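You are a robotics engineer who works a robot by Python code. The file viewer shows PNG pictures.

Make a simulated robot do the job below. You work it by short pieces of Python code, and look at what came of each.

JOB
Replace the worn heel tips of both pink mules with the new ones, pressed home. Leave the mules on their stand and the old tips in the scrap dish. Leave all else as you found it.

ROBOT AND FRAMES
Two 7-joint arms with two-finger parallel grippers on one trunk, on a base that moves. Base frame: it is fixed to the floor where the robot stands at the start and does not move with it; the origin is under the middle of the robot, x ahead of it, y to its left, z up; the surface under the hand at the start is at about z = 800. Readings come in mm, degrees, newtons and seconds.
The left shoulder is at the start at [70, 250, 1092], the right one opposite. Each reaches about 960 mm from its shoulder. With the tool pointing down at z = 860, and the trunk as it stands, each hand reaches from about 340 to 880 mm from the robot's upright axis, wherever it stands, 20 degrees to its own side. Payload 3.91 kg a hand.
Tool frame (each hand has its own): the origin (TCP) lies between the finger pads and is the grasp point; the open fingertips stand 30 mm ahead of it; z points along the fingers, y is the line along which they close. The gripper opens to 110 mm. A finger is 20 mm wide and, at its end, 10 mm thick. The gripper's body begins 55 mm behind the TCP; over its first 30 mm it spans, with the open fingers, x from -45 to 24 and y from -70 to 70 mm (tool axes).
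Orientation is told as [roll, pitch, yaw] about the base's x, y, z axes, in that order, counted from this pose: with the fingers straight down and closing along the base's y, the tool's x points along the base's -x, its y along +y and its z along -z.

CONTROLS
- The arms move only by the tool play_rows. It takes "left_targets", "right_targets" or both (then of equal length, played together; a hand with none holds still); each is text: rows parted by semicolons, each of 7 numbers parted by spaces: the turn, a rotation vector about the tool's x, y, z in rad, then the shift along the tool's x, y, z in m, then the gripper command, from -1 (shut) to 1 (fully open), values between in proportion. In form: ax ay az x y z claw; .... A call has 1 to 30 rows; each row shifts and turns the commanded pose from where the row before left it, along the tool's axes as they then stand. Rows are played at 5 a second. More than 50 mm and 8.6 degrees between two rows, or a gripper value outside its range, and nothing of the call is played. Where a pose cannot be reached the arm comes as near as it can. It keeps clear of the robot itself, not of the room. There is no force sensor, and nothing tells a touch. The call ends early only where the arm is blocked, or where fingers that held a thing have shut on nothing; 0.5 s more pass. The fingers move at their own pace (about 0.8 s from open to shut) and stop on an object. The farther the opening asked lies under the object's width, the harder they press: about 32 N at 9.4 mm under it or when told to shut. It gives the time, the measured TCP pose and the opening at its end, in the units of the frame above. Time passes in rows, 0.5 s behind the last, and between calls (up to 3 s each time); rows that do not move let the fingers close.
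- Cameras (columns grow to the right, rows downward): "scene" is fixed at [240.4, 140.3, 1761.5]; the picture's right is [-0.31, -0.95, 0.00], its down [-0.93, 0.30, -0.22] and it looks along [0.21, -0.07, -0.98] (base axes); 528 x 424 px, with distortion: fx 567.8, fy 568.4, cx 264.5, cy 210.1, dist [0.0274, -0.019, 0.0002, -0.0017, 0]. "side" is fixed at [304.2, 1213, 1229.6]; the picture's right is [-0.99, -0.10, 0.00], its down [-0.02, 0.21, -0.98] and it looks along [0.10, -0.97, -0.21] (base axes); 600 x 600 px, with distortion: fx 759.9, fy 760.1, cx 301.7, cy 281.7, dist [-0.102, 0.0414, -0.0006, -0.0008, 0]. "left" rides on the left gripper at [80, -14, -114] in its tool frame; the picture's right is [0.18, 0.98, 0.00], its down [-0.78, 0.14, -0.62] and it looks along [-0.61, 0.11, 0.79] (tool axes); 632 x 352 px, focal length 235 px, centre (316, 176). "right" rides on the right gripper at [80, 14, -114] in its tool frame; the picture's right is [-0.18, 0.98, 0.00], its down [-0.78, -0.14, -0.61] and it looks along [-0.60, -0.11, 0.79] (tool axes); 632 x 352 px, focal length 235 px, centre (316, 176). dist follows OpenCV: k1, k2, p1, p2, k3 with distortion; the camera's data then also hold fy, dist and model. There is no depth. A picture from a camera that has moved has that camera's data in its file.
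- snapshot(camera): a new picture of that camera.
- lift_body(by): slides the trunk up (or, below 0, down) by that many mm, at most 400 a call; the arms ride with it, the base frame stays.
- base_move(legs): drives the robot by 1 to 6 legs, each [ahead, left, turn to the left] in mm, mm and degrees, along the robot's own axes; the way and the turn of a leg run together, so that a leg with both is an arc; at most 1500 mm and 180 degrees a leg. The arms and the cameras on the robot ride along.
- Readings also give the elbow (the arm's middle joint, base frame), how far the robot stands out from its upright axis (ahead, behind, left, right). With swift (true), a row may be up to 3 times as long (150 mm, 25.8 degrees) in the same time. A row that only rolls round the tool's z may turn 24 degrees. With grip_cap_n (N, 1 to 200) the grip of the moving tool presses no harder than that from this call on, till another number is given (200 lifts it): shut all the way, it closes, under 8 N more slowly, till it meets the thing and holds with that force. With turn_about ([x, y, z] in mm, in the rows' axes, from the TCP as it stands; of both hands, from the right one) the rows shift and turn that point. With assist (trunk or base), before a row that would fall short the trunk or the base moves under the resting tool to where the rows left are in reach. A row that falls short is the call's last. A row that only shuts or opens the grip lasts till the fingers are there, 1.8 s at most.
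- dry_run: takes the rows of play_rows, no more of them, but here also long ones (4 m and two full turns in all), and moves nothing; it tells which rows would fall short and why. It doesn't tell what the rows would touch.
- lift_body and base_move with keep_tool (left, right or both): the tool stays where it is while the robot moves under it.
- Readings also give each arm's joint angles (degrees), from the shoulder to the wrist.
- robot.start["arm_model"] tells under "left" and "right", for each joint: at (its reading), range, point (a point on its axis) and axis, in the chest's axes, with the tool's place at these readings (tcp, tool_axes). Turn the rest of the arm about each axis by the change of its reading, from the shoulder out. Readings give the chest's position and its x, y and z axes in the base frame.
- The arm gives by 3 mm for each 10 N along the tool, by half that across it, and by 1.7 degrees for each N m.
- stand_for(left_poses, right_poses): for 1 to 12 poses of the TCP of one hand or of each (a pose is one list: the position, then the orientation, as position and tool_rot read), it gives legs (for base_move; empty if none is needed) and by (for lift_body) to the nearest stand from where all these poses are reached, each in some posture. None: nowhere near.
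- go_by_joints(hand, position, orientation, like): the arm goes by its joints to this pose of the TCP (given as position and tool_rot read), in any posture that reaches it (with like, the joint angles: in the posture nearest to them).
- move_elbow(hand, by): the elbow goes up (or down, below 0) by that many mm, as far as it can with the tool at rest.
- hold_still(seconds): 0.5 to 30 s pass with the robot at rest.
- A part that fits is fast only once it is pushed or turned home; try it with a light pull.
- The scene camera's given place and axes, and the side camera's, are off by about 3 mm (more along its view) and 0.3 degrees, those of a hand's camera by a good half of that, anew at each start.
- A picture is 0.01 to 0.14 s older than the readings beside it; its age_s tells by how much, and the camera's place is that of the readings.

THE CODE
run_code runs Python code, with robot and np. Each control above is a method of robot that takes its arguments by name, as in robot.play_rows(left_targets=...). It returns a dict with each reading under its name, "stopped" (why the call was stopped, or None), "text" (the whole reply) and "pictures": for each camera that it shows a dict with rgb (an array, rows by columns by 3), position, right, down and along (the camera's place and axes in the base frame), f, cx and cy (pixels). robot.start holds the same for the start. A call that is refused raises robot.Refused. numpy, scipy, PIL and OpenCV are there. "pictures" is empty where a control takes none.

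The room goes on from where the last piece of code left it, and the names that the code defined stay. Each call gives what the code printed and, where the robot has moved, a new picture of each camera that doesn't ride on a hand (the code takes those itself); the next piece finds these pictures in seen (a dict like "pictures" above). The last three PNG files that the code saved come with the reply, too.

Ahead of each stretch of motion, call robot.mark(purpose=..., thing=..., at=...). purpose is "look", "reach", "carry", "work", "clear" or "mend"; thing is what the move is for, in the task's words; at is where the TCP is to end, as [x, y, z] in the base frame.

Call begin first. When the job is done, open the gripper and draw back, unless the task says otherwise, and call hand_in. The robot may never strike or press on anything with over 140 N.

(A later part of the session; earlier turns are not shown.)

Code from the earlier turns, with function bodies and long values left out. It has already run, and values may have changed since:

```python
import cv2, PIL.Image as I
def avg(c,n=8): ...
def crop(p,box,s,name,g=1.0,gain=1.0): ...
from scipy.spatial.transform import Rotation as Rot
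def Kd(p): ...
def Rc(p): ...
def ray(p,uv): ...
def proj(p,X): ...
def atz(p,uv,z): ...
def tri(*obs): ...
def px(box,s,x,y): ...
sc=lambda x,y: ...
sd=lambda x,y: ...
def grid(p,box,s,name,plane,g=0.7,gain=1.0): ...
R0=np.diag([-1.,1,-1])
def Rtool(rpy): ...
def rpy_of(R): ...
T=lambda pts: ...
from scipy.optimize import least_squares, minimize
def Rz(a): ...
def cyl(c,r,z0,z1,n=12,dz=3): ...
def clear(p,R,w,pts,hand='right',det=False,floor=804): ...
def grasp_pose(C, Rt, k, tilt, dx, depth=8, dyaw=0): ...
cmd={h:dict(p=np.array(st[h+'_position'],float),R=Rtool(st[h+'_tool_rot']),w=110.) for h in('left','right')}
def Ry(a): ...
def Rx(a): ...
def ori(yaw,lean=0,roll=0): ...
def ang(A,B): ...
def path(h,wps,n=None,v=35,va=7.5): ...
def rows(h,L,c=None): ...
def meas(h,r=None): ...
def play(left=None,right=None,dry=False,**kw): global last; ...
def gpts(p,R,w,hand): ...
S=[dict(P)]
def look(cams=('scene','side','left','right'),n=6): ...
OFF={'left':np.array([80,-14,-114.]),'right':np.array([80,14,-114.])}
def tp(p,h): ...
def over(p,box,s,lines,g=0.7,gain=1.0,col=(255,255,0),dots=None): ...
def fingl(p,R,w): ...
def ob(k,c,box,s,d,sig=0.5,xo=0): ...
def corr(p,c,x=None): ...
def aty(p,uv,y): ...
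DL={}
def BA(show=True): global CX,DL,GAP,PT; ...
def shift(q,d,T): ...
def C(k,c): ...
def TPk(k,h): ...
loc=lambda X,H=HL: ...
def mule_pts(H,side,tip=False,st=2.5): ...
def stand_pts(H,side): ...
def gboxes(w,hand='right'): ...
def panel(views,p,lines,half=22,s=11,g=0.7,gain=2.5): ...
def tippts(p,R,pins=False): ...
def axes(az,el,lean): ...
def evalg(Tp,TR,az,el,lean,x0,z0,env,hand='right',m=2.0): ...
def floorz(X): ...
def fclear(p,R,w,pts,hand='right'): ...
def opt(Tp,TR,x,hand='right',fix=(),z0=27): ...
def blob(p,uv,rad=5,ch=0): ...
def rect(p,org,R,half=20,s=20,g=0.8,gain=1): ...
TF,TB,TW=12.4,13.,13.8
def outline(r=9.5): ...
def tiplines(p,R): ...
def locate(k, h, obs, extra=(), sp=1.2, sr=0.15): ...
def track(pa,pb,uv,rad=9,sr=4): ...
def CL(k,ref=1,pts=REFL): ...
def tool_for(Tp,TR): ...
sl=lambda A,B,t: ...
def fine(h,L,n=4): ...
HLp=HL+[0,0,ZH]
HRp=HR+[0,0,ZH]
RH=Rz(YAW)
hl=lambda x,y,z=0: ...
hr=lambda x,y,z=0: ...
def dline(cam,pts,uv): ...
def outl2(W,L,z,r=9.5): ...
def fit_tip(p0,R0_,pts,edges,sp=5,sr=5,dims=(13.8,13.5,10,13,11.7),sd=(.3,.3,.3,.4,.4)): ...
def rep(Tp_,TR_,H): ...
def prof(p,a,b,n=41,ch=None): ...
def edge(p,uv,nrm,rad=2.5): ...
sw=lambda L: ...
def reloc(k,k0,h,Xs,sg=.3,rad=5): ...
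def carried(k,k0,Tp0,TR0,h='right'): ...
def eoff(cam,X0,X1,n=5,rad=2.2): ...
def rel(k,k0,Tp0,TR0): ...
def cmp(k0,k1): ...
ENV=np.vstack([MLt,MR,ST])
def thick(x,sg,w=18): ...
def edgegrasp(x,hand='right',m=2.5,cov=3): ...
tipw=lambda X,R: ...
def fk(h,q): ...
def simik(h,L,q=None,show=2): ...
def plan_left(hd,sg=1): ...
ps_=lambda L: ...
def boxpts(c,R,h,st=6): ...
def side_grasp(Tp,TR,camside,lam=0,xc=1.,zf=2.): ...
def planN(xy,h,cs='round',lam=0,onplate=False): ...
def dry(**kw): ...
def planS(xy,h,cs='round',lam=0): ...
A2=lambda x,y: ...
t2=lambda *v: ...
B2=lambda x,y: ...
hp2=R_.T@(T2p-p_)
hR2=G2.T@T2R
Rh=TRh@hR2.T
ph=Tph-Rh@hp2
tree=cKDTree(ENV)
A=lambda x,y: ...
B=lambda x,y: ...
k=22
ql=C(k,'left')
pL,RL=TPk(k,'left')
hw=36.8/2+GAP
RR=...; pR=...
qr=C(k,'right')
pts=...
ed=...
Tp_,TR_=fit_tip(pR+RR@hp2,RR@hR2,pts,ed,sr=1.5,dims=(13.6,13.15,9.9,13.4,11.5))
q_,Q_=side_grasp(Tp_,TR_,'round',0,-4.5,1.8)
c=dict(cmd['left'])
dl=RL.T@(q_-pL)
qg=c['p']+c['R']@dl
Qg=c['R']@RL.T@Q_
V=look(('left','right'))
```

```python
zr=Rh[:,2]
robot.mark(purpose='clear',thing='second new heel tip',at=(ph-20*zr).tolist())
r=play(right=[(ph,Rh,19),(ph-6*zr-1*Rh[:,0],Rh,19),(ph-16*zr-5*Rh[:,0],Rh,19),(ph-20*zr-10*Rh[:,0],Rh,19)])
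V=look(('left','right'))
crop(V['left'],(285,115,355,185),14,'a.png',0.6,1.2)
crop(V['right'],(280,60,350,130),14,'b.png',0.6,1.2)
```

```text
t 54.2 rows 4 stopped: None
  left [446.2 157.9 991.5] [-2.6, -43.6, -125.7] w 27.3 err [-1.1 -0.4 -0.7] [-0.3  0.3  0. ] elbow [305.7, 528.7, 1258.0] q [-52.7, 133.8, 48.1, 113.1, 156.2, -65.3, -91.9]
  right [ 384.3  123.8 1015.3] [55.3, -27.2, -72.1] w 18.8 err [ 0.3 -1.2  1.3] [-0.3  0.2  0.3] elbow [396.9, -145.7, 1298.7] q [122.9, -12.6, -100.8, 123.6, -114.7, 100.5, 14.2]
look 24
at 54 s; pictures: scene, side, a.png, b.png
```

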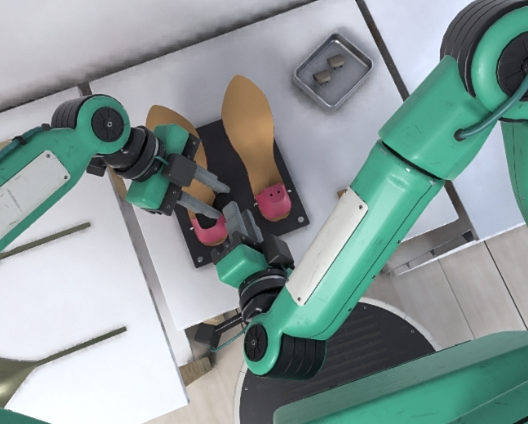

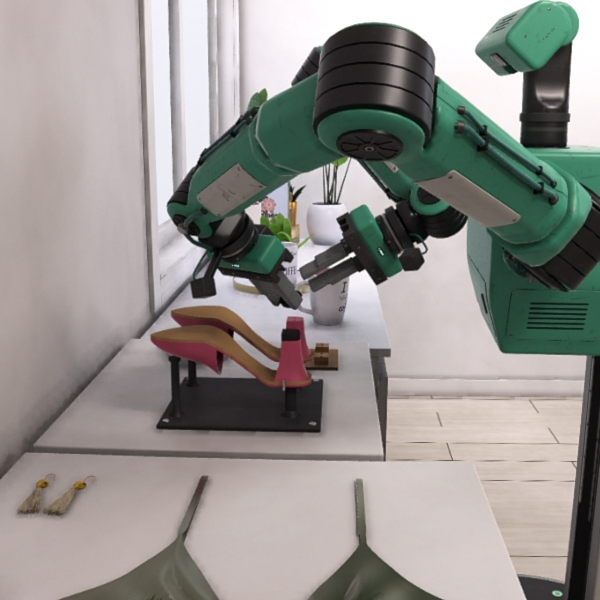

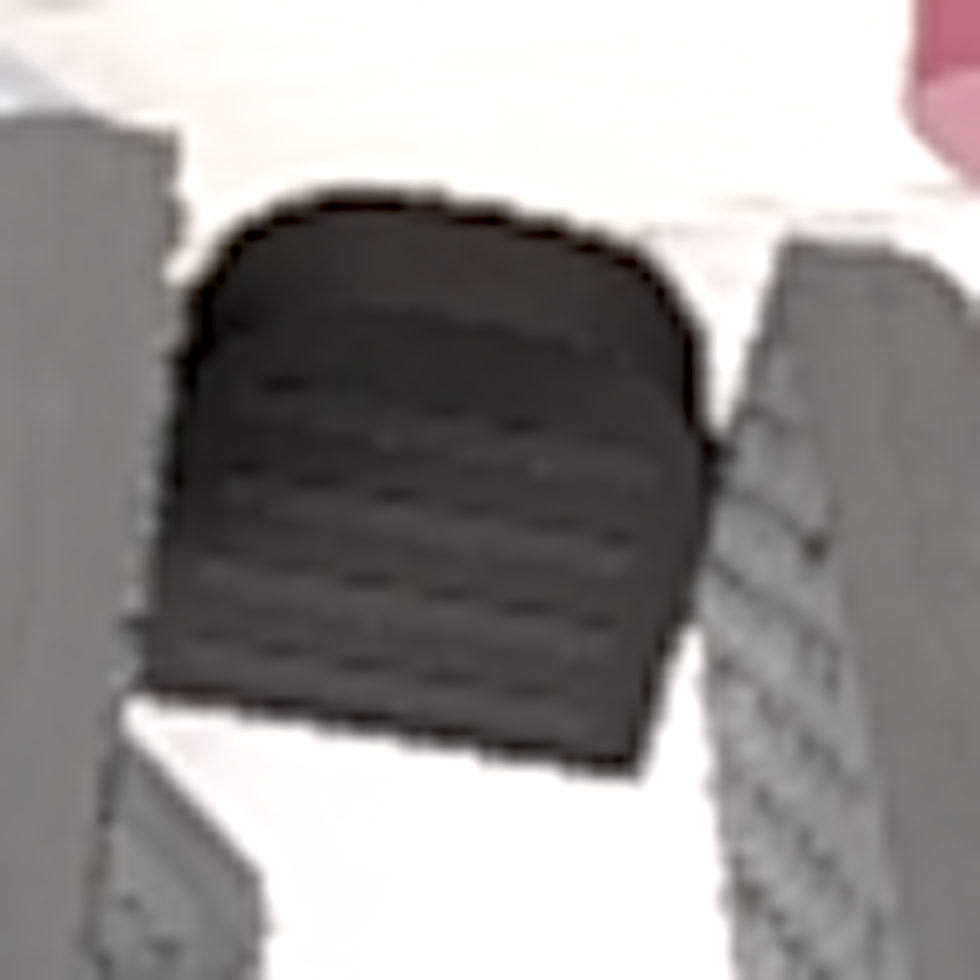

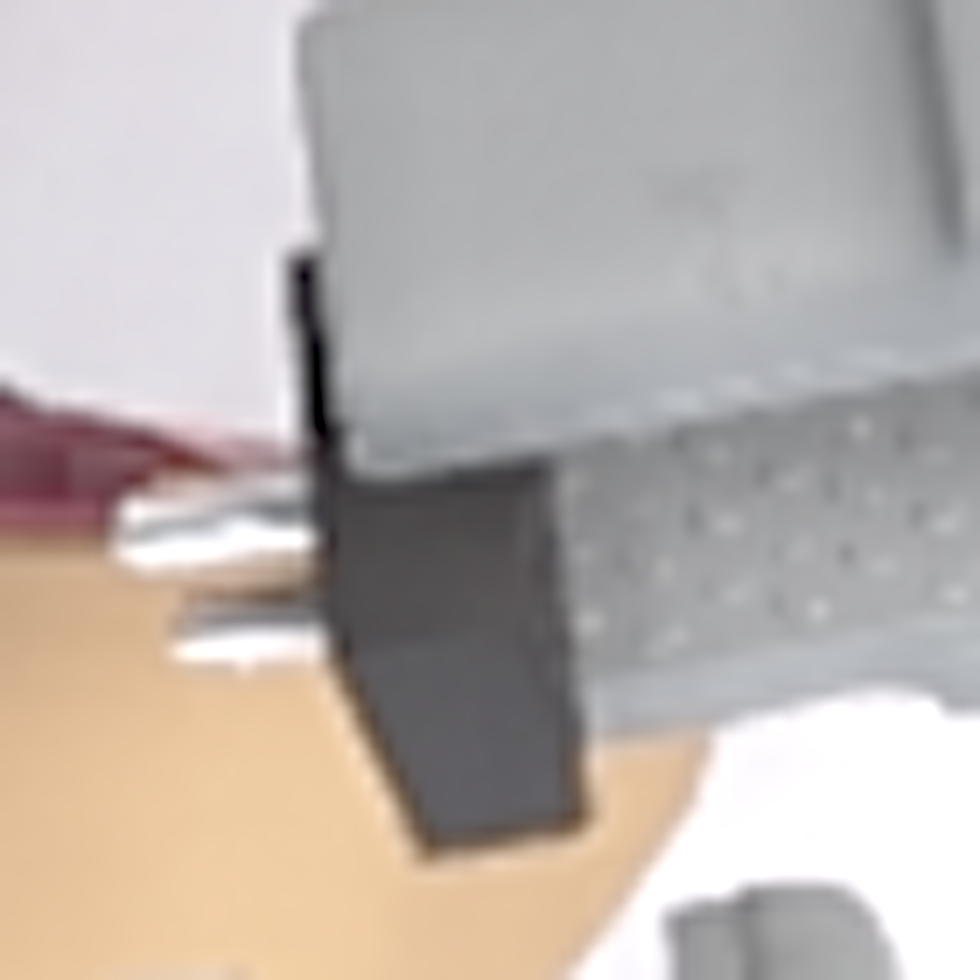

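```python
A=lambda x,y:px((285,115),14,x,y); B=lambda x,y:px((280,60),14,x,y); k=24
ql=C(k,'left'); pL,RL=TPk(k,'left'); hw=27.3/2+.4
T0=pL+RL@[-4.5,0,31.8]; TR0=RL@R0; tt=lambda *v:T0+TR0@np.array(v,float)
for it in range(3):
    locate(k,'right',[(pL+RL@[-10,-hw,30],B(345,487),.4),(tt(TF,13.6,0),B(424,866),.4),(tt(TF,13.15,9.9),B(592,830),.4)],sp=2.5)
    qr=C(k,'right')
    pts=[(ql,'LFt',A(640,783),.3),(qr,'RFb',B(328,660),.5),(qr,'LFb',B(424,866),.4),(qr,'LFt',B(592,830),.4),(qr,'Rp',B(108,540),.5),(qr,'Lp',B(165,645),.6)]
    ed=[(ql,'Lt',A(668,675),.3),(ql,'Ft',A(200,707),.3),(ql,'Ft',A(400,741),.3),(ql,'Ft',A(560,770),.3),(ql,'bot',A(400,186),.4),(ql,'bot',A(540,212),.4),(ql,'bot',A(245,228),.4),(ql,'bot',A(675,278),.4),(qr,'Rb',B(287,280),.4)]
    T0,TR0=fit_tip(T0,RL@R0,pts,ed,sr=1.,dims=(13.6,13.15,9.9,13.4,11.5))
hpl=RL.T@(T0-pL); hRl=RL.T@TR0; print(hpl,np.degrees(Rot.from_matrix(R0.T@hRl).as_rotvec()))
def ltool(Tp,TR):
    R=TR@hRl.T; return Tp-R@hpl,R
SH=85
f,F=ltool(hr(0,0,45)+[0,SH,0],RH)
Lp=path('left',[(f,F,0)],va=8); Rp=path('right',[([400,40,1040],sl(Rh,ori(-30),.45),25),([450,-70,1040],ori(-30),40)],v=30,va=8)
print(len(Lp),len(Rp),dry(left=Lp,right=Rp))
for (p,R,w),(a,b,_) in zip(Lp,Rp+Rp[-1:]*20): print(round(fclear(p,R,27,ENV,'left')[0]),round(tree.query(tippts(p+R@hpl,R@hRl,True))[0].min()),round(fclear(p,R,27,gpts(a,b,20,'right'),'left')[0]),round(fclear(a,b,20,ENV)[0]),end=' | ')
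```

```text
locate 24 right [ 6.11 -0.72 -5.39  0.05  0.07  0.06] res [ 1.1  2.9 -1.3 -2.  -0.1 -1.6]
fit [ 0.   -0.44  0.29 -0.82 -0.72  0.13 13.45 12.94  9.49 13.06 11.48] sd [0.21 0.16 0.13 0.54 0.58 0.59] 
res [-0.2  0.2  0.6 -0.1 -0.3 -0.3 -0.5 -0.1 -0.3 -1.  -0.1 -0.7 -0.7  0.9  0.7  0.2  0.1 -0.1 -0.2 -0.6  1.2]
locate 24 right [ 4.44 -0.19 -4.4   0.03  0.05  0.05] res [ 0.6  2.2 -0.8 -1.5  0.  -1.3]
fit [ 0.02 -0.15  0.11 -1.03 -0.69  0.13 13.49 12.91  9.37 13.17 11.51] sd [0.21 0.16 0.13 0.54 0.59 0.59] 
res [-0.1  0.6  0.4 -0.5 -0.6 -1.  -1.5 -0.8 -0.2 -0.9 -0.1 -0.8 -0.9  1.1  1.   0.5  0.2 -0.   0.1 -0.8  1.6]
locate 24 right [ 3.91 -0.03 -4.09  0.02  0.04  0.05] res [ 0.5  1.9 -0.7 -1.3  0.  -1.2]
fit [ 0.   -0.05  0.03 -1.09 -0.68  0.13 13.5  12.9   9.34 13.21 11.52] sd [0.21 0.16 0.13 0.54 0.59 0.59] 
res [-0.1  0.8  0.4 -0.6 -0.6 -1.2 -1.7 -1.  -0.2 -0.9 -0.1 -0.8 -0.9  1.2  1.1  0.6  0.2  0.   0.1 -0.9  1.7]
[-5.17  0.4  31.82] [ 0.95 -0.46 -0.75]
19 12 give rows for one hand, or as many for the one as for the other
25 30 25 25 | 25 31 25 25 | 25 31 25 25 | 25 32 25 25 | 25 32 25 25 | 25 31 25 25 | 25 31 25 25 | 25 31 25 25 | 25 30 25 25 | 25 30 25 25 | 25 30 25 25 | 25 28 25 25 | 25 26 25 25 | 25 25 25 25 | 25 24 25 25 | 25 23 25 25 | 25 23 25 25 | 25 23 25 25 | 25 23 25 25 |
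at 54 s; pictures: none, as the robot has not moved
```

```python
hRl=R0@Rot.from_rotvec(np.radians([0.3,-0.3,-0.5])).as_matrix(); hpl=np.array([-5.1,0.3,31.8])
f,F=ltool(hr(0,0,42)+[0,SH,0],RH)
Lp=path('left',[(f,F,0)],va=8); Rp=path('right',[([400,40,1040],sl(Rh,ori(-30),.45),25),([450,-70,1040],ori(-30),40)],n=14)
t=dry(left=Lp,right=Rp+Rp[-1:]*(len(Lp)-14)); print(t)
if t.startswith('every'):
    robot.mark(purpose='carry',thing='second new heel tip to the right mule\'s heel',at=(f-[0,SH,0]).tolist())
    r=play(left=Lp,right=Rp)
    if not r['stopped'] and r['left_width']>25:
        b0=np.array(r['robot x, y, heading'])
        r=last=robot.base_move(legs=[[0,-SH,0]]); print(r['text'])
        b1=np.array(r['robot x, y, heading']); Q=Rz(b1[2]-b0[2])
        for h in OFF: cmd[h]['p']=Q@(cmd[h]['p']-[*b0[:2],0])+[*b1[:2],0]; cmd[h]['R']=Q@cmd[h]['R']; print(h,cmd[h]['p'],meas(h)[0])
    V=look(); k=len(S)-1
    I.fromarray(over(C(k,'left'),(200,0,560,220),4,tiplines(HRp,RH)[:1]+tiplines(HLp,RH)[1:2],0.7)).save('a.png')
    I.fromarray(over(C(k,'right'),(300,0,632,220),4,tiplines(HRp,RH)[:1],0.7)).save('b.png')
```

```text
every row is in reach
t 59.0 rows 19 stopped: None
  left [429.9 144.6 998.2] [-0.2, 0.1, 3.9] w 27.3 err [ 0.9 -0.2 -0.2] [ 0.1 -0.2  0.1] elbow [311.4, 467.0, 1324.6] q [-44.1, 144.3, 55.3, 126.4, 118.5, -67.0, 77.3]
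  right [ 450.6  -69.7 1041.3] [0.0, 0.0, -30.0] w 40.6 err [0.6 0.3 1.3] [-0.  0. -0.] elbow [401.9, -439.3, 1212.9] q [109.9, 30.8, -89.3, 116.5, -70.0, 92.1, -63.9]
t: 60.5
left_position: [430.5, 55.9, 998.7]
left_tool_rot: [0.0, 0.2, 3.7]
left_width: 27.3
left_joint angles: [-44.1, 144.4, 55.3, 126.4, 118.5, -67.0, 77.3]
left_elbow: [311.5, 381.7, 1322.6]
right_position: [448.8, -157.3, 1039.7]
right_tool_rot: [0.1, 0.0, -30.0]
right_width: 40.6
right_joint angles: [109.9, 30.8, -89.3, 116.6, -70.1, 92.0, -63.8]
right_elbow: [400.9, -524.4, 1214.1]
trunk travel left (down, up): [-527.0, 413.0]
robot x, y, heading: [1.4, -86.0, -0.1]
stands out: [499.0, 290.0, 551.0, 504.0]
chest position: [3.2, -87.3, 1092.4]
chest axes: [[1.0, -0.0004, -0.0036], [0.0005, 1.0, 0.0009], [0.0036, -0.0009, 1.0]]
left [431.44  58.29 998.43] [430.5  55.9 998.7]
right [ 452.08 -156.59 1040.  ] [ 448.8 -157.3 1039.7]
look 25
at 60 s; pictures: scene, side, a.png, b.png
```

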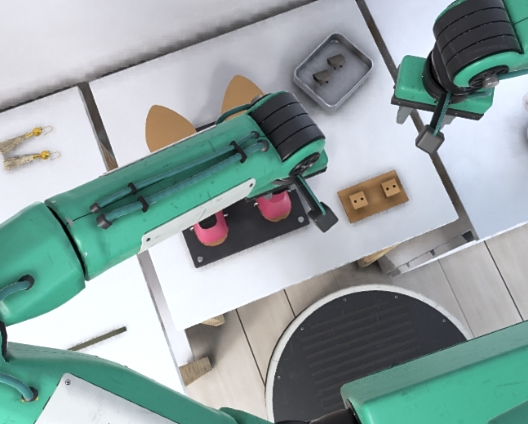

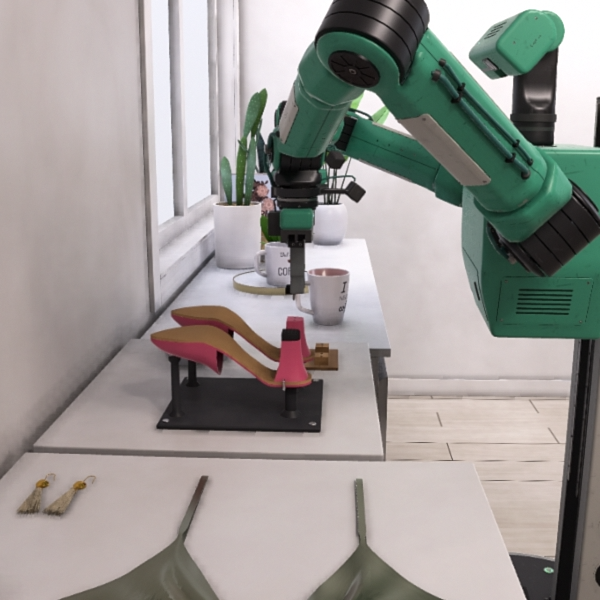

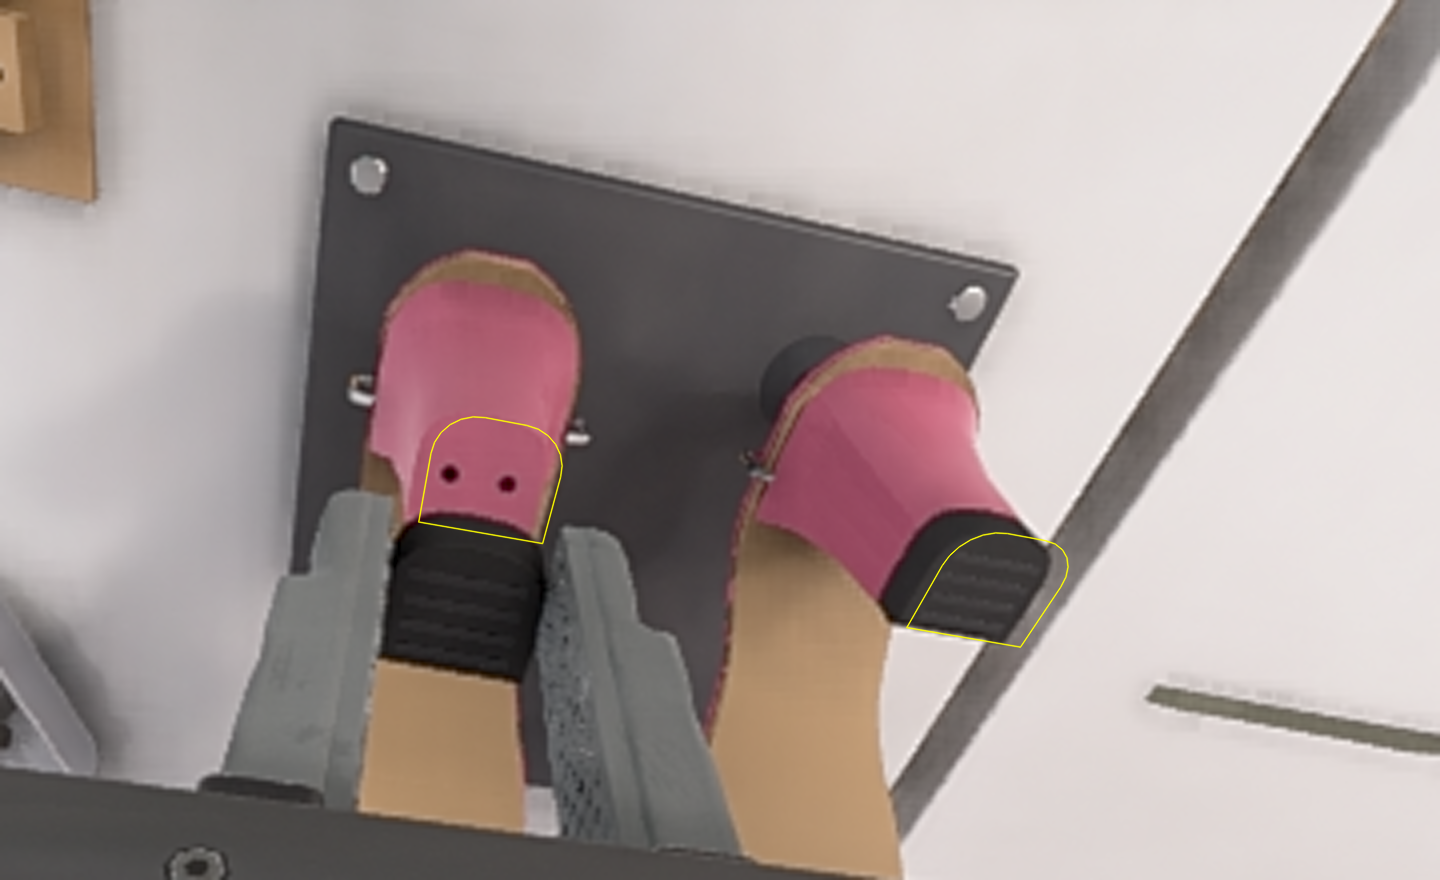

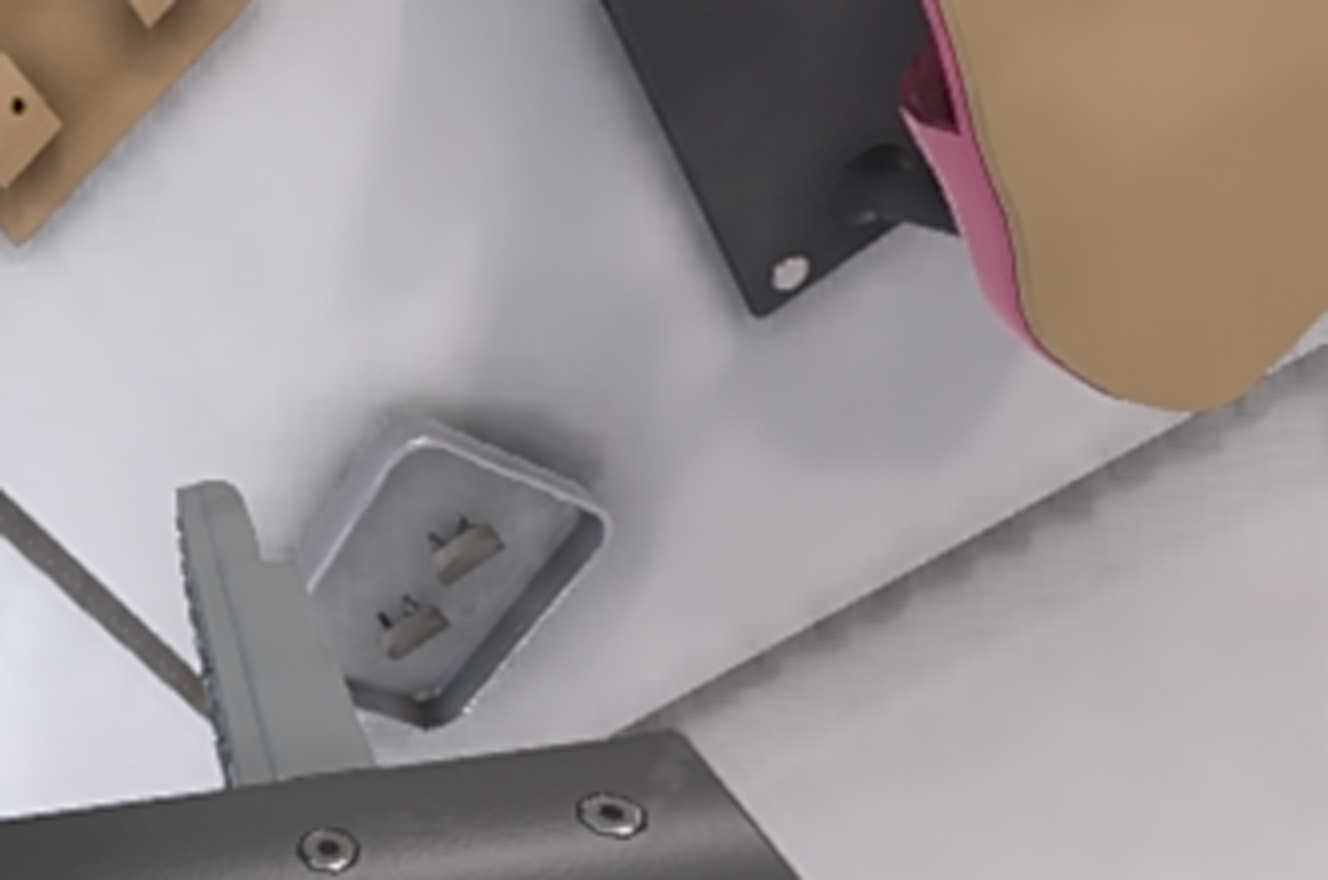

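```python
k=25; q=S[k]['left']; A=lambda x,y:px((200,0),4,x,y)
ob_=[(hr(0,-6.25),blob(q,A(450,473),4),.15),(hr(0,6.25),blob(q,A(507,484),4),.15),(PT['s2'],A(369,174),.4),(PT['s1'],A(968,303),.5),(hl(12.4,13.15,9.8),A(1002,644),.5),(hl(12.4,-13.15,9.8),A(893,625),.6)]
p_,R_=locate(k,'left',ob_,sp=3,sr=.25); print(p_,rpy_of(R_),cmd['left']['p'],rpy_of(cmd['left']['R']))
print('tip moved in picture',track(S[24]['left'],q,px((285,115),14,420,500),8),[round(edge(q,px((285,115),14,*xy),[-.17,1]),2) for xy in((200,707),(400,741),(560,770))],[round(edge(S[24]['left'],px((285,115),14,*xy),[-.17,1]),2) for xy in((200,707),(400,741),(560,770))])
rep(p_+R_@hpl,R_@hRl,HRp)
cs=C(k,'side'); I.fromarray(over(cs,(270,275,325,345),14,tiplines(p_+R_@hpl,R_@hRl)+tiplines(HRp,RH)[:1]+tiplines(HLp,RH)[:2],0.6)).save('c.png')
cmd['left']['p']=p_; cmd['left']['R']=R_
robot.mark(purpose='carry',thing='second new heel tip into the right mule\'s heel',at=ltool(hr(0,0,8),RH)[0].tolist())
r=play(left=path('left',[(*ltool(hr(0,0,14.2),RH),0)],n=4))
V=look(('left','side'),12); k=len(S)-1
FL=[PT['s2'],PT['s1'],hl(12.4,13.15,9.8),hr(9,-30,-57),hr(9,30,-57),hl(9,-30,-57)]
DL[k,'left']=np.r_[cmd['left']['p']-tp(S[k]['left'],'left')[0],0,0,0]
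p_,R_=reloc(k,25,'left',FL,rad=5); rep(p_+R_@hpl,R_@hRl,HRp)
I.fromarray(np.hstack([over(C(k,'left'),(280,105,355,180),10,tiplines(p_+R_@hpl,R_@hRl)+tiplines(HRp,RH)[:1],0.6),over(C(k,'side'),(272,292,322,342),15,tiplines(p_+R_@hpl,R_@hRl)+tiplines(HRp,RH)[:1],0.6)])).save('a.png')
```

```text
locate 25 left [-1.28  2.98  1.28 -0.14 -0.24 -0.09] res [-0.3 -0.2  0.5  0.1 -0.9  0.1 -0.   0.9 -0.1 -0.2  0.3 -0. ]
[429.66  57.27 999.59] [-0.28 -0.04  3.71] [431.44  58.29 998.43] [-0.3  0.3  3.7]
tip moved in picture (array([-8.26, -2.06]), np.float64(0.515967845916748)) [np.float64(0.14), np.float64(0.11), np.float64(-0.02)] [np.float64(0.22), np.float64(0.2), np.float64(0.1)]
origin [ 0.72 -2.6  43.19] rot [ 0.02 -0.34 -0.09] pin ends [array([ 0.8 , -2.59, 31.49]), array([ 0.78, -2.59, 31.49])]
t 61.6 rows 4 stopped: None
  left [428.9  60.6 969.9] [-0.2, 0.2, 4.0] w 27.3 err [-0.1  0.8 -0.7] [ 0.1 -0.1  0.2] elbow [326.6, 387.2, 1299.7] q [-49.2, 143.2, 56.5, 127.7, 112.9, -66.7, 80.4]
  right [ 448.1 -156.2 1039.7] [0.0, 0.0, -30.0] w 40.6 err [-4.   0.4 -0.3] [-0.   0.   0.1] elbow [405.1, -522.9, 1212.7] q [109.8, 30.8, -89.4, 116.6, -70.1, 92.0, -63.7]
look 26
skip [439.07 183.94 934.4 ] 0.7894139885902405
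skip [438.16 140.67 867.6 ] 0.5879274606704712
locate 26 left [ 0.37  2.81 -0.51 -0.02 -0.1  -0.14] res [-1.  -0.1 -0.8  0.9  0.4 -0.6  1.7 -0. ]
origin [-0.17  1.32 13.78] rot [ 0.08 -0.22 -0.11] pin ends [array([-0.11,  1.34,  2.09]), array([-0.14,  1.34,  2.07])]
at 62 s; pictures: scene, side, c.png, a.png
```

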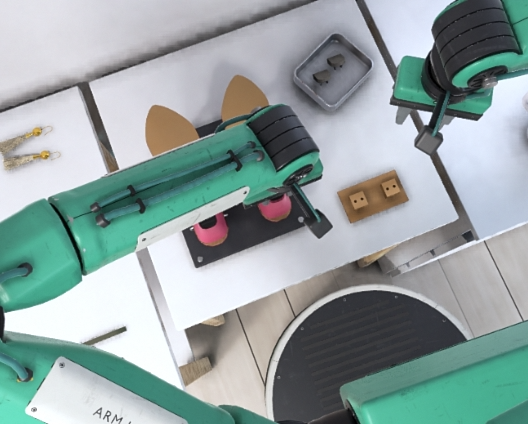

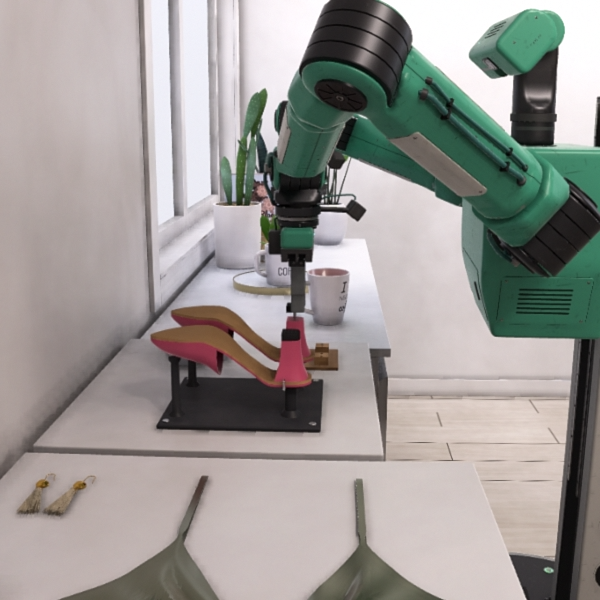

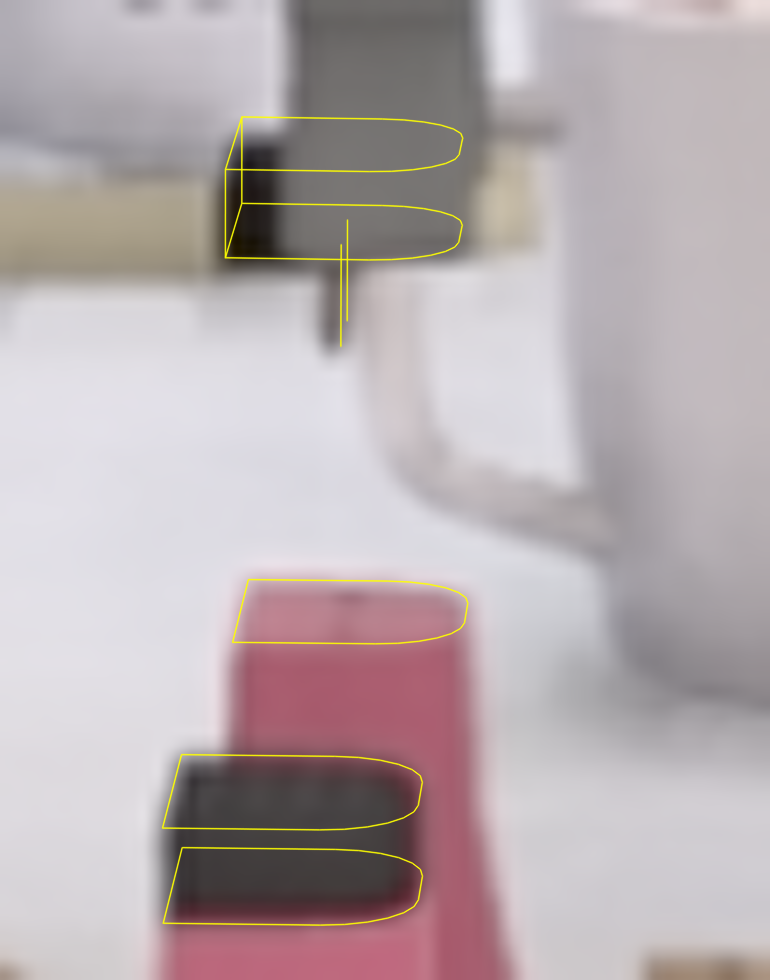

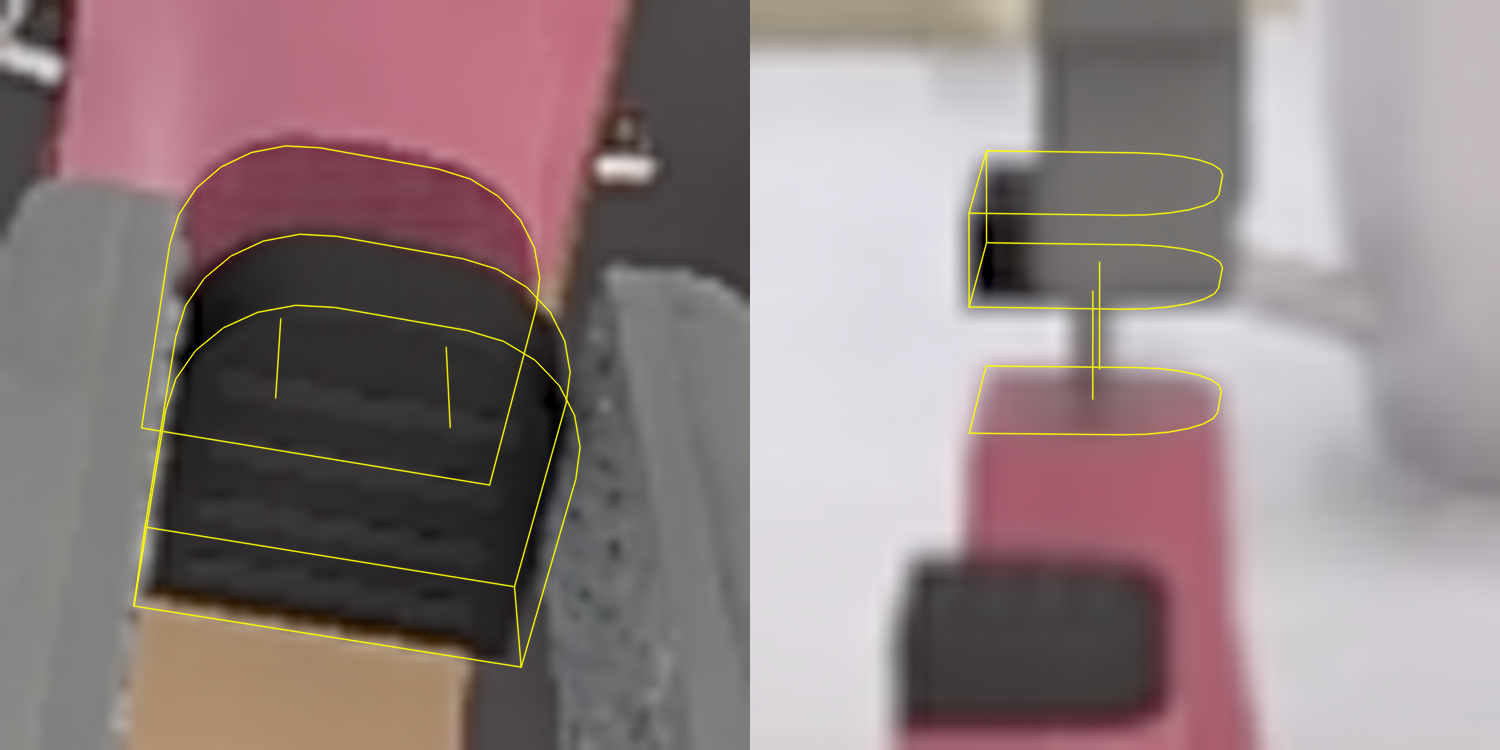

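```python
def arcfit(q,org,R,W,L,lo=2,hi=None):
    o=outl2(W,L,0); o=np.vstack([np.linspace(a,b,2,endpoint=False) for a,b in zip(o[1:-1],o[2:-1])]); X=o@R.T+org; uv=proj(q,X); A_=[];b=[]
    for i in range(lo,len(X)-lo+1 if hi is None else hi):
        t=uv[i+1]-uv[i-1]; t/=np.linalg.norm(t); n=np.array([-t[1],t[0]]); d=edge(q,uv[i],n,2.2); d+=edge(q,uv[i]+d*n,n,1.8)
        A_.append([*((proj(q,X[i]+RH.T)-uv[i])@n)[:2],1]); b.append(d)
    s=least_squares(lambda x:np.r_[np.array(A_)@x-b,x[2]*1.],np.zeros(3),loss='soft_l1',f_scale=.15); print('  ',np.round(b,1),s.x); return s.x
def sidepin(k,Tq):
    cs=C(k,'side'); u=proj(cs,Tq+[0,0,-6])[0]; o=[]
    for dv in(-.5,.5):
        uv,x=prof(cs,u+[-4,dv],u+[4,dv]); g=x.mean(1); w=np.clip(np.minimum(g[0],g[-1])-g,0,None); o.append((w@uv[:,0])/w.sum()-u[0])
    e=[edge(cs,proj(cs,hr(*v))[0],[1,0],2.5) for v in((12.5,14,-3),(12.6,14,-6),(-13.5,-4,-5),(-13.7,-4,-8))]
    print('  side: pin px',np.round(o,2),'heel edges px',np.round(e,2),'tip front',round(edge(cs,proj(cs,Tq+RH@[12.4,13.5,4])[0],[1,0],2.5),2),'tip bottom',round(edge(cs,proj(cs,Tq+RH@[9,13.5,0])[0],[0,1],2.5),2),'heel far edge',round(edge(cs,proj(cs,hr(8,-14))[0],[0,1],2.5),2))
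def rel2(k):
    p_,R_=TPk(k,'left'); T,TR=p_+R_@hpl,R_@hRl; q=C(k,'left')
    a=arcfit(q,HRp,RH,14,13.4,3); b=arcfit(q,T,TR,13.6,13.4,3); Tq=T+RH@np.r_[(b-a)[:2],0]; rep(Tq,TR,HRp); sidepin(k,Tq); return Tq,TR
rel2(25); Tq,TRq=rel2(26)
cs=C(25,'side'); 
for sg in(-1,1):
    u=proj(cs,hr(0,sg*6.25))[0]+[0,.4]; uv,x=prof(cs,u+[-3,0],u+[3,0]); g=x.mean(1); w=np.clip(np.minimum(g[0],g[-1])-g,0,None); print('hole in side picture',(w@uv[:,0])/w.sum()-u[0])
```

```text
[ 2.3  2.3 -0.3 -0.   0.3  0.   0.1  0.   0.3  0.3  0.7  0.1  0.2  0.1 -0.  -0.   0.1  0.   0.2 -0.  -0.1] [-0.07  0.13  0.07]
   [ 0.1 -0.3 -0.5 -0.8 -0.5 -0.6 -0.5 -0.5 -0.3 -0.2  0.1 -0.1 -0.  -0.   0.1  0.2  0.4  0.3  0.5  0.4  0.3] [ 0.18 -0.4   0.07]
origin [ 0.96 -3.13 43.19] rot [ 0.02 -0.34 -0.09] pin ends [array([ 1.04, -3.12, 31.49]), array([ 1.02, -3.12, 31.49])]
  side: pin px [-0.48 -0.27] heel edges px [-0.18 -0.2  -0.07 -0.1 ] tip front -0.46 tip bottom 1.12 heel far edge 0.13
   [-0.9 -0.9 -0.5 -0.4 -0.2 -0.1  0.1  0.1  0.4  0.3  0.9  0.4  0.6  0.4  0.3  0.2  0.3  0.2  0.2 -0.1 -0. ] [-1.02 -0.34 -1.02]
   [-0.1 -0.5 -0.6 -0.7 -0.5  0.1 -0.2 -0.5 -0.3 -0.2  0.1  0.2  0.2  0.1  0.3  0.3  0.6  0.5  0.7  1.1  1.5] [ 0.33 -0.57  0.42]
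origin [ 1.17  1.1  13.78] rot [ 0.08 -0.22 -0.11] pin ends [array([1.23, 1.11, 2.09]), array([1.21, 1.11, 2.07])]
  side: pin px [0.63 0.62] heel edges px [-0.17 -0.2  -0.03 -0.04] tip front 0.56 tip bottom 0.05 heel far edge 0.15
hole in side picture -0.13857352445808147
hole in side picture -0.2004361128535379
at 62 s; pictures: none, as the robot has not moved
```

```python
c=dict(cmd['left']); r=play(left=[(c['p']+RH@[0.05,-1.0,-.9],c['R'],0)])
V=look(('left','side'),12); k=len(S)-1
DL[k,'left']=np.r_[cmd['left']['p']-tp(S[k]['left'],'left')[0],0,0,0]
p_,R_=reloc(k,26,'left',FL,rad=5); rep(p_+R_@hpl,R_@hRl,HRp); sidepin(k,p_+R_@hpl)
Tq,TRq=rel2(k)
I.fromarray(np.hstack([over(C(k,'left'),(280,105,355,180),10,tiplines(p_+R_@hpl,R_@hRl)+tiplines(HRp,RH)[:1],0.6),crop(C(k,'side'),(272,292,322,342),15,None,0.6)])).save('a.png')
```

```text
t 62.0 rows 1 stopped: None
  left [429.7  58.  969.7] [-0.3, 0.1, 3.8] w 27.3 err [ 0.6 -0.8 -0. ] [ 0.  -0.2  0. ] elbow [328.7, 391.1, 1296.4] q [-49.3, 143.2, 56.4, 127.8, 112.7, -66.6, 80.5]
  right [ 448.1 -156.3 1039.8] [0.1, 0.0, -30.0] w 40.6 err [-4.   0.3 -0.2] [ 0.1 -0.1  0.1] elbow [405.1, -522.9, 1212.7] q [109.9, 30.8, -89.4, 116.6, -70.1, 92.0, -63.7]
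look 27
skip [438.16 140.67 867.6 ] 0.7963083386421204
locate 27 left [ 0.64  2.58  0.86  0.1  -0.03  0.02] res [-0.1  0.4  0.2  0.  -0.   0.1  0.  -0.1  0.4 -0.1]
origin [-0.1   0.82 12.96] rot [ 0.13 -0.17  0.  ] pin ends [array([-0.06,  0.85,  1.27]), array([-0.06,  0.85,  1.24])]
  side: pin px [-0.26 -0.19] heel edges px [-0.18 -0.2  -0.03 -0.03] tip front -0.12 tip bottom 0.04 heel far edge 0.26
   [-1.1 -0.9 -0.6 -0.7 -0.3 -0.3 -0.1 -0.2  0.2  0.2  0.6  0.3  0.4  0.2  0.2  0.   0.2  0.1  0.2 -0.  -0.1] [-0.85 -0.37 -0.98]
   [-0.1 -1.  -0.7 -0.7 -0.2  0.2 -0.4 -0.4 -0.2 -0.2  0.   0.2  0.2  0.1  0.3  0.3  0.5  0.5  0.7  1.1  1.5] [ 0.14 -0.64  0.16]
origin [ 0.89  0.55 12.96] rot [ 0.13 -0.17  0.  ] pin ends [array([0.93, 0.58, 1.27]), array([0.93, 0.58, 1.24])]
  side: pin px [0.34 0.42] heel edges px [-0.18 -0.2  -0.03 -0.03] tip front 0.48 tip bottom 0.14 heel far edge 0.26
at 62 s; pictures: scene, side, a.png
```

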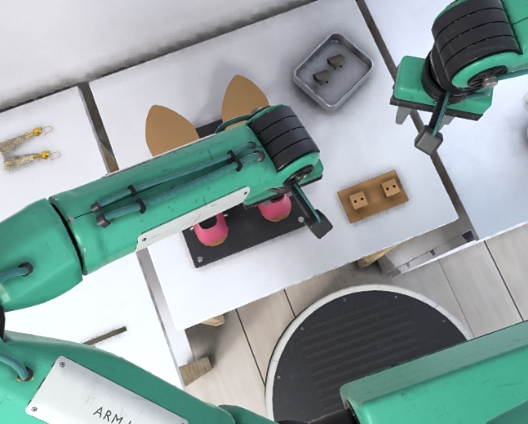

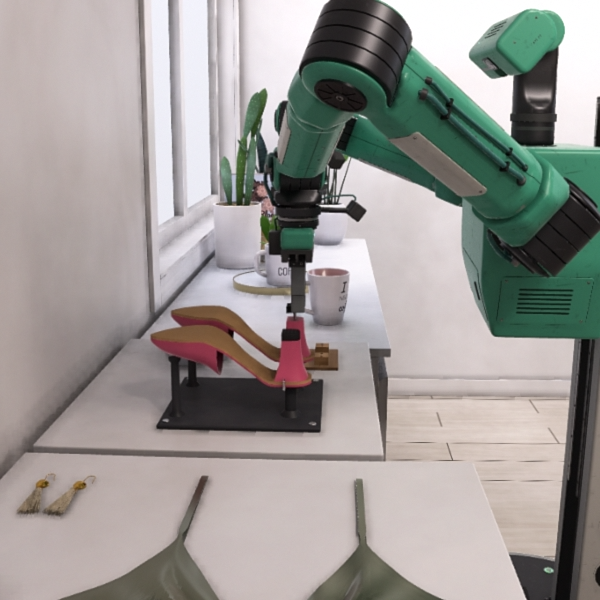

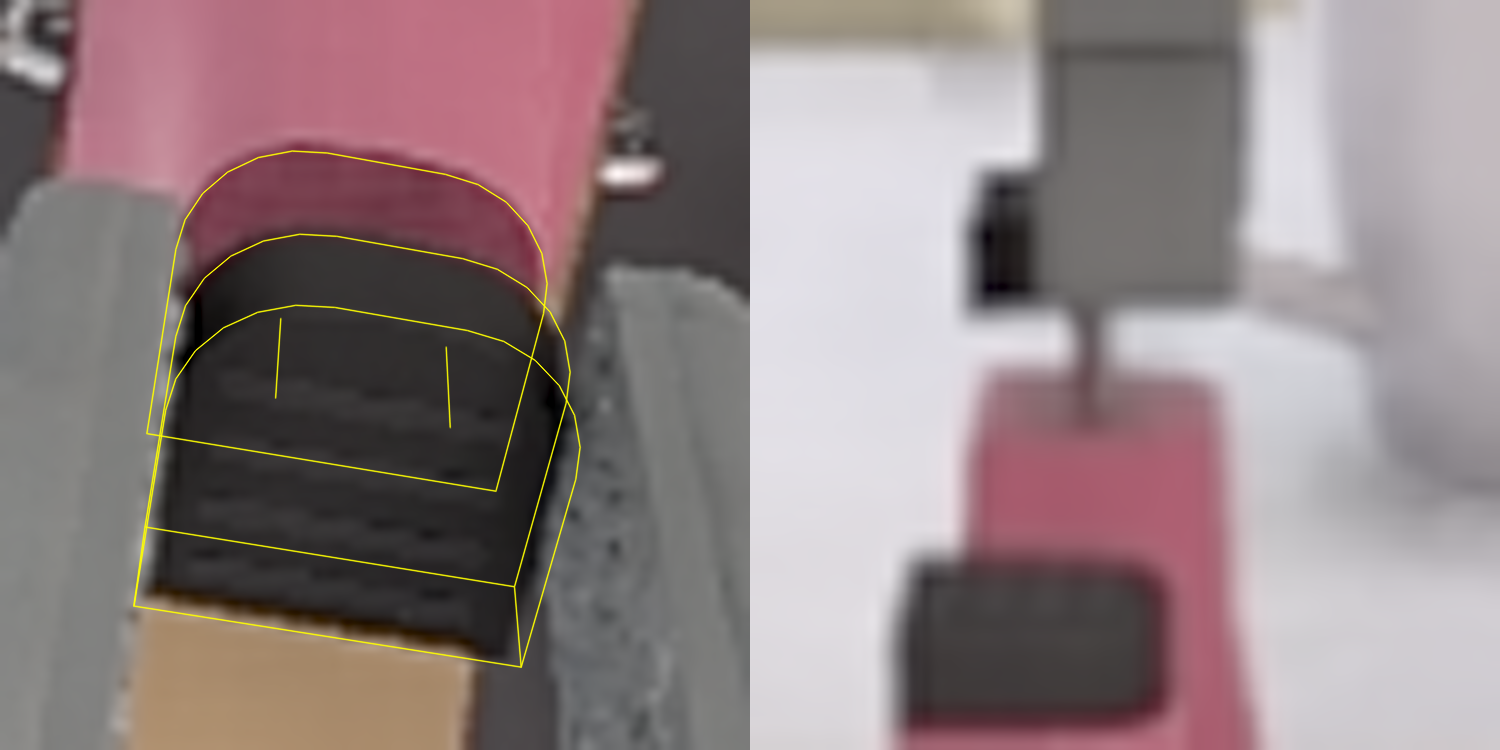

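```python
c=dict(cmd['left']); pi_=c['p']+RH@[0,-.45,0]; Ri=c['R']
robot.mark(purpose='work',thing='press the new heel tip home on the right mule',at=(pi_-[0,0,13]).tolist())
r=play(left=[(pi_-[0,0,d],Ri,0) for d in(.4,2,4.5,7.5)])
def chk(k0):
    V=look(('left','side'),8); k=len(S)-1
    DL[k,'left']=DL[k0,'left'].copy()
    p_,R_=reloc(k,k0,'left',FL,rad=5); rep(p_+R_@hpl,R_@hRl,HRp); print('cmd-actual',cmd['left']['p']-p_)
    print('tip front edge in picture',[round(edge(V['left'],px((285,115),14,*xy),[-.17,1]),2) for xy in((200,707),(400,741),(560,770))])
    I.fromarray(np.hstack([crop(V['left'],(280,105,355,180),10,None,0.6),over(C(k,'side'),(272,300,322,350),15,tiplines(HRp,RH)[:2],0.6)])).save('a.png'); return k
k=chk(27)
```

```text
t 63.3 rows 4 stopped: None
  left [428.7  59.9 962.9] [-0.2, 0.5, 3.8] w 27.3 err [-0.4  1.5  0.7] [0.1 0.2 0. ] elbow [332.1, 386.4, 1299.2] q [-49.9, 143.7, 56.0, 127.6, 112.4, -66.0, 80.6]
  right [ 448.1 -156.4 1039.7] [0.1, 0.0, -30.0] w 40.6 err [-4.   0.2 -0.3] [ 0.1 -0.1  0.1] elbow [405.1, -522.9, 1212.7] q [109.8, 30.8, -89.4, 116.6, -70.2, 92.0, -63.8]
look 28
skip [438.16 140.67 867.6 ] 0.7579347491264343
locate 28 left [ 1.17  2.19 -0.75  0.11 -0.03 -0.14] res [ 0.4 -0.1 -0.2  0.5 -0.1  0.3  0.6  0.2 -0.3 -0.7]
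origin [ 0.25 -0.2   6.7 ] rot [ 0.11  0.34 -0.06] pin ends [array([ 0.19, -0.17, -4.99]), array([ 0.17, -0.17, -5.02])]
cmd-actual [-0.31 -1.22 -0.92]
tip front edge in picture [np.float64(0.16), np.float64(0.15), np.float64(-0.02)]
at 63 s; pictures: scene, side, a.png
```

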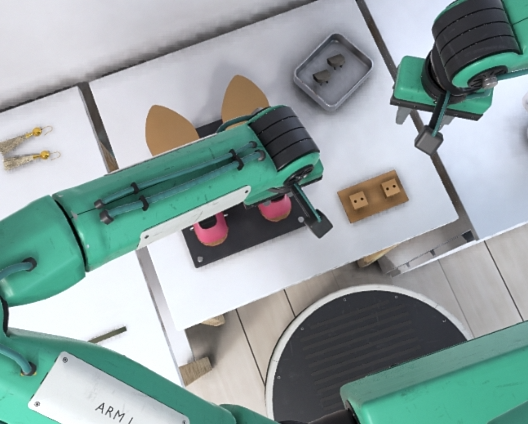

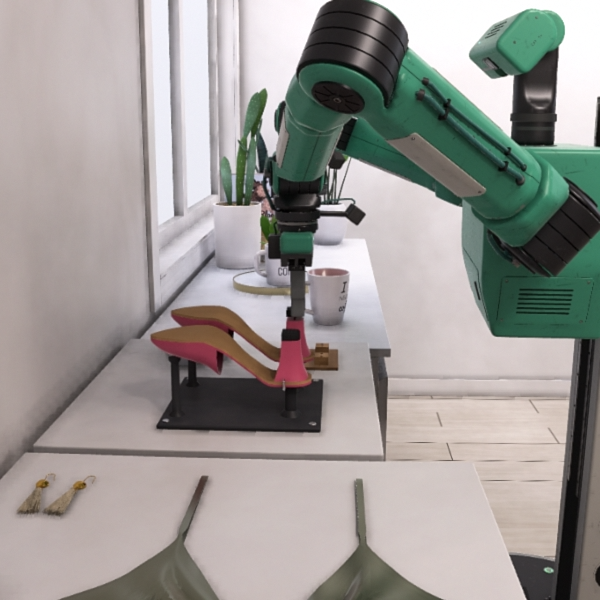

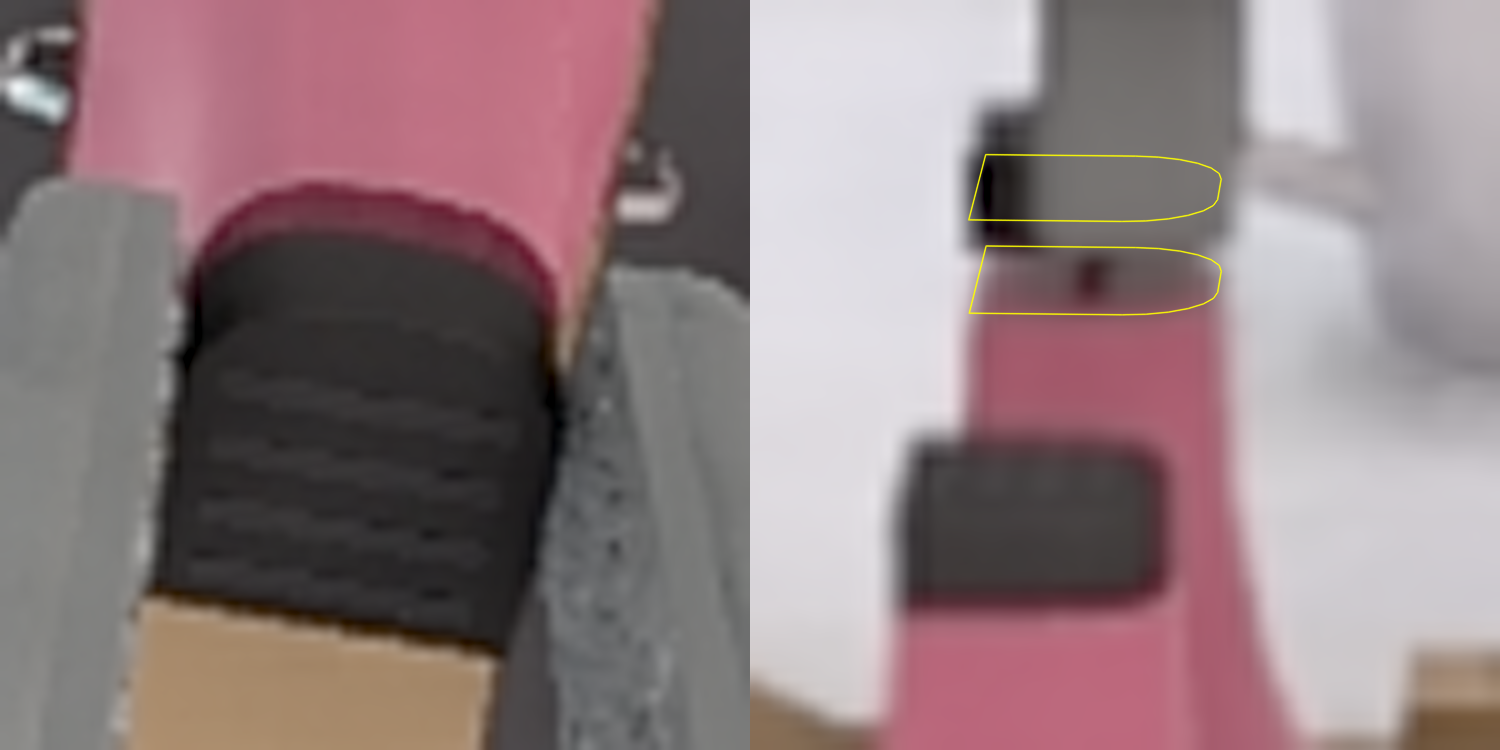

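```python
pi2=pi_+RH@[0,.3,0]
r=play(left=[(pi2-[0,0,d],Ri,0) for d in(11,15,19,22.5,25,27)])
k=chk(28)
```

```text
t 64.8 rows 6 stopped: None
  left [428.5  59.3 954.9] [0.2, -0.1, 3.9] w 27.0 err [-0.6  0.6 12.2] [ 0.5 -0.4  0.1] elbow [336.5, 382.4, 1296.5] q [-50.5, 144.4, 55.0, 127.7, 110.8, -64.9, 81.5]
  right [ 449.6 -155.4 1040.7] [0.1, -0.1, -30.0] w 40.6 err [-2.5  1.2  0.7] [ 0.  -0.1  0.1] elbow [403.5, -521.3, 1212.5] q [109.7, 30.7, -89.5, 116.4, -70.3, 91.9, -63.9]
look 29
skip [441.16  90.77 867.6 ] 0.8047115206718445
skip [438.16 140.67 867.6 ] 0.8140214085578918
locate 29 left [ 0.46  1.37  0.15  0.07 -0.   -0.05] res [ 0.1 -0.2  0.1  0.3 -0.1 -0.   0.2  0.1]
origin [-0.09 -0.18 -1.43] rot [ 0.52 -0.36  0.01] pin ends [array([ -0.02,  -0.07, -13.07]), array([ -0.02,  -0.07, -13.18])]
cmd-actual [  0.38  -0.66 -12.24]
tip front edge in picture [np.float64(1.48), np.float64(1.37), np.float64(1.11)]
at 65 s; pictures: scene, side, a.png
```

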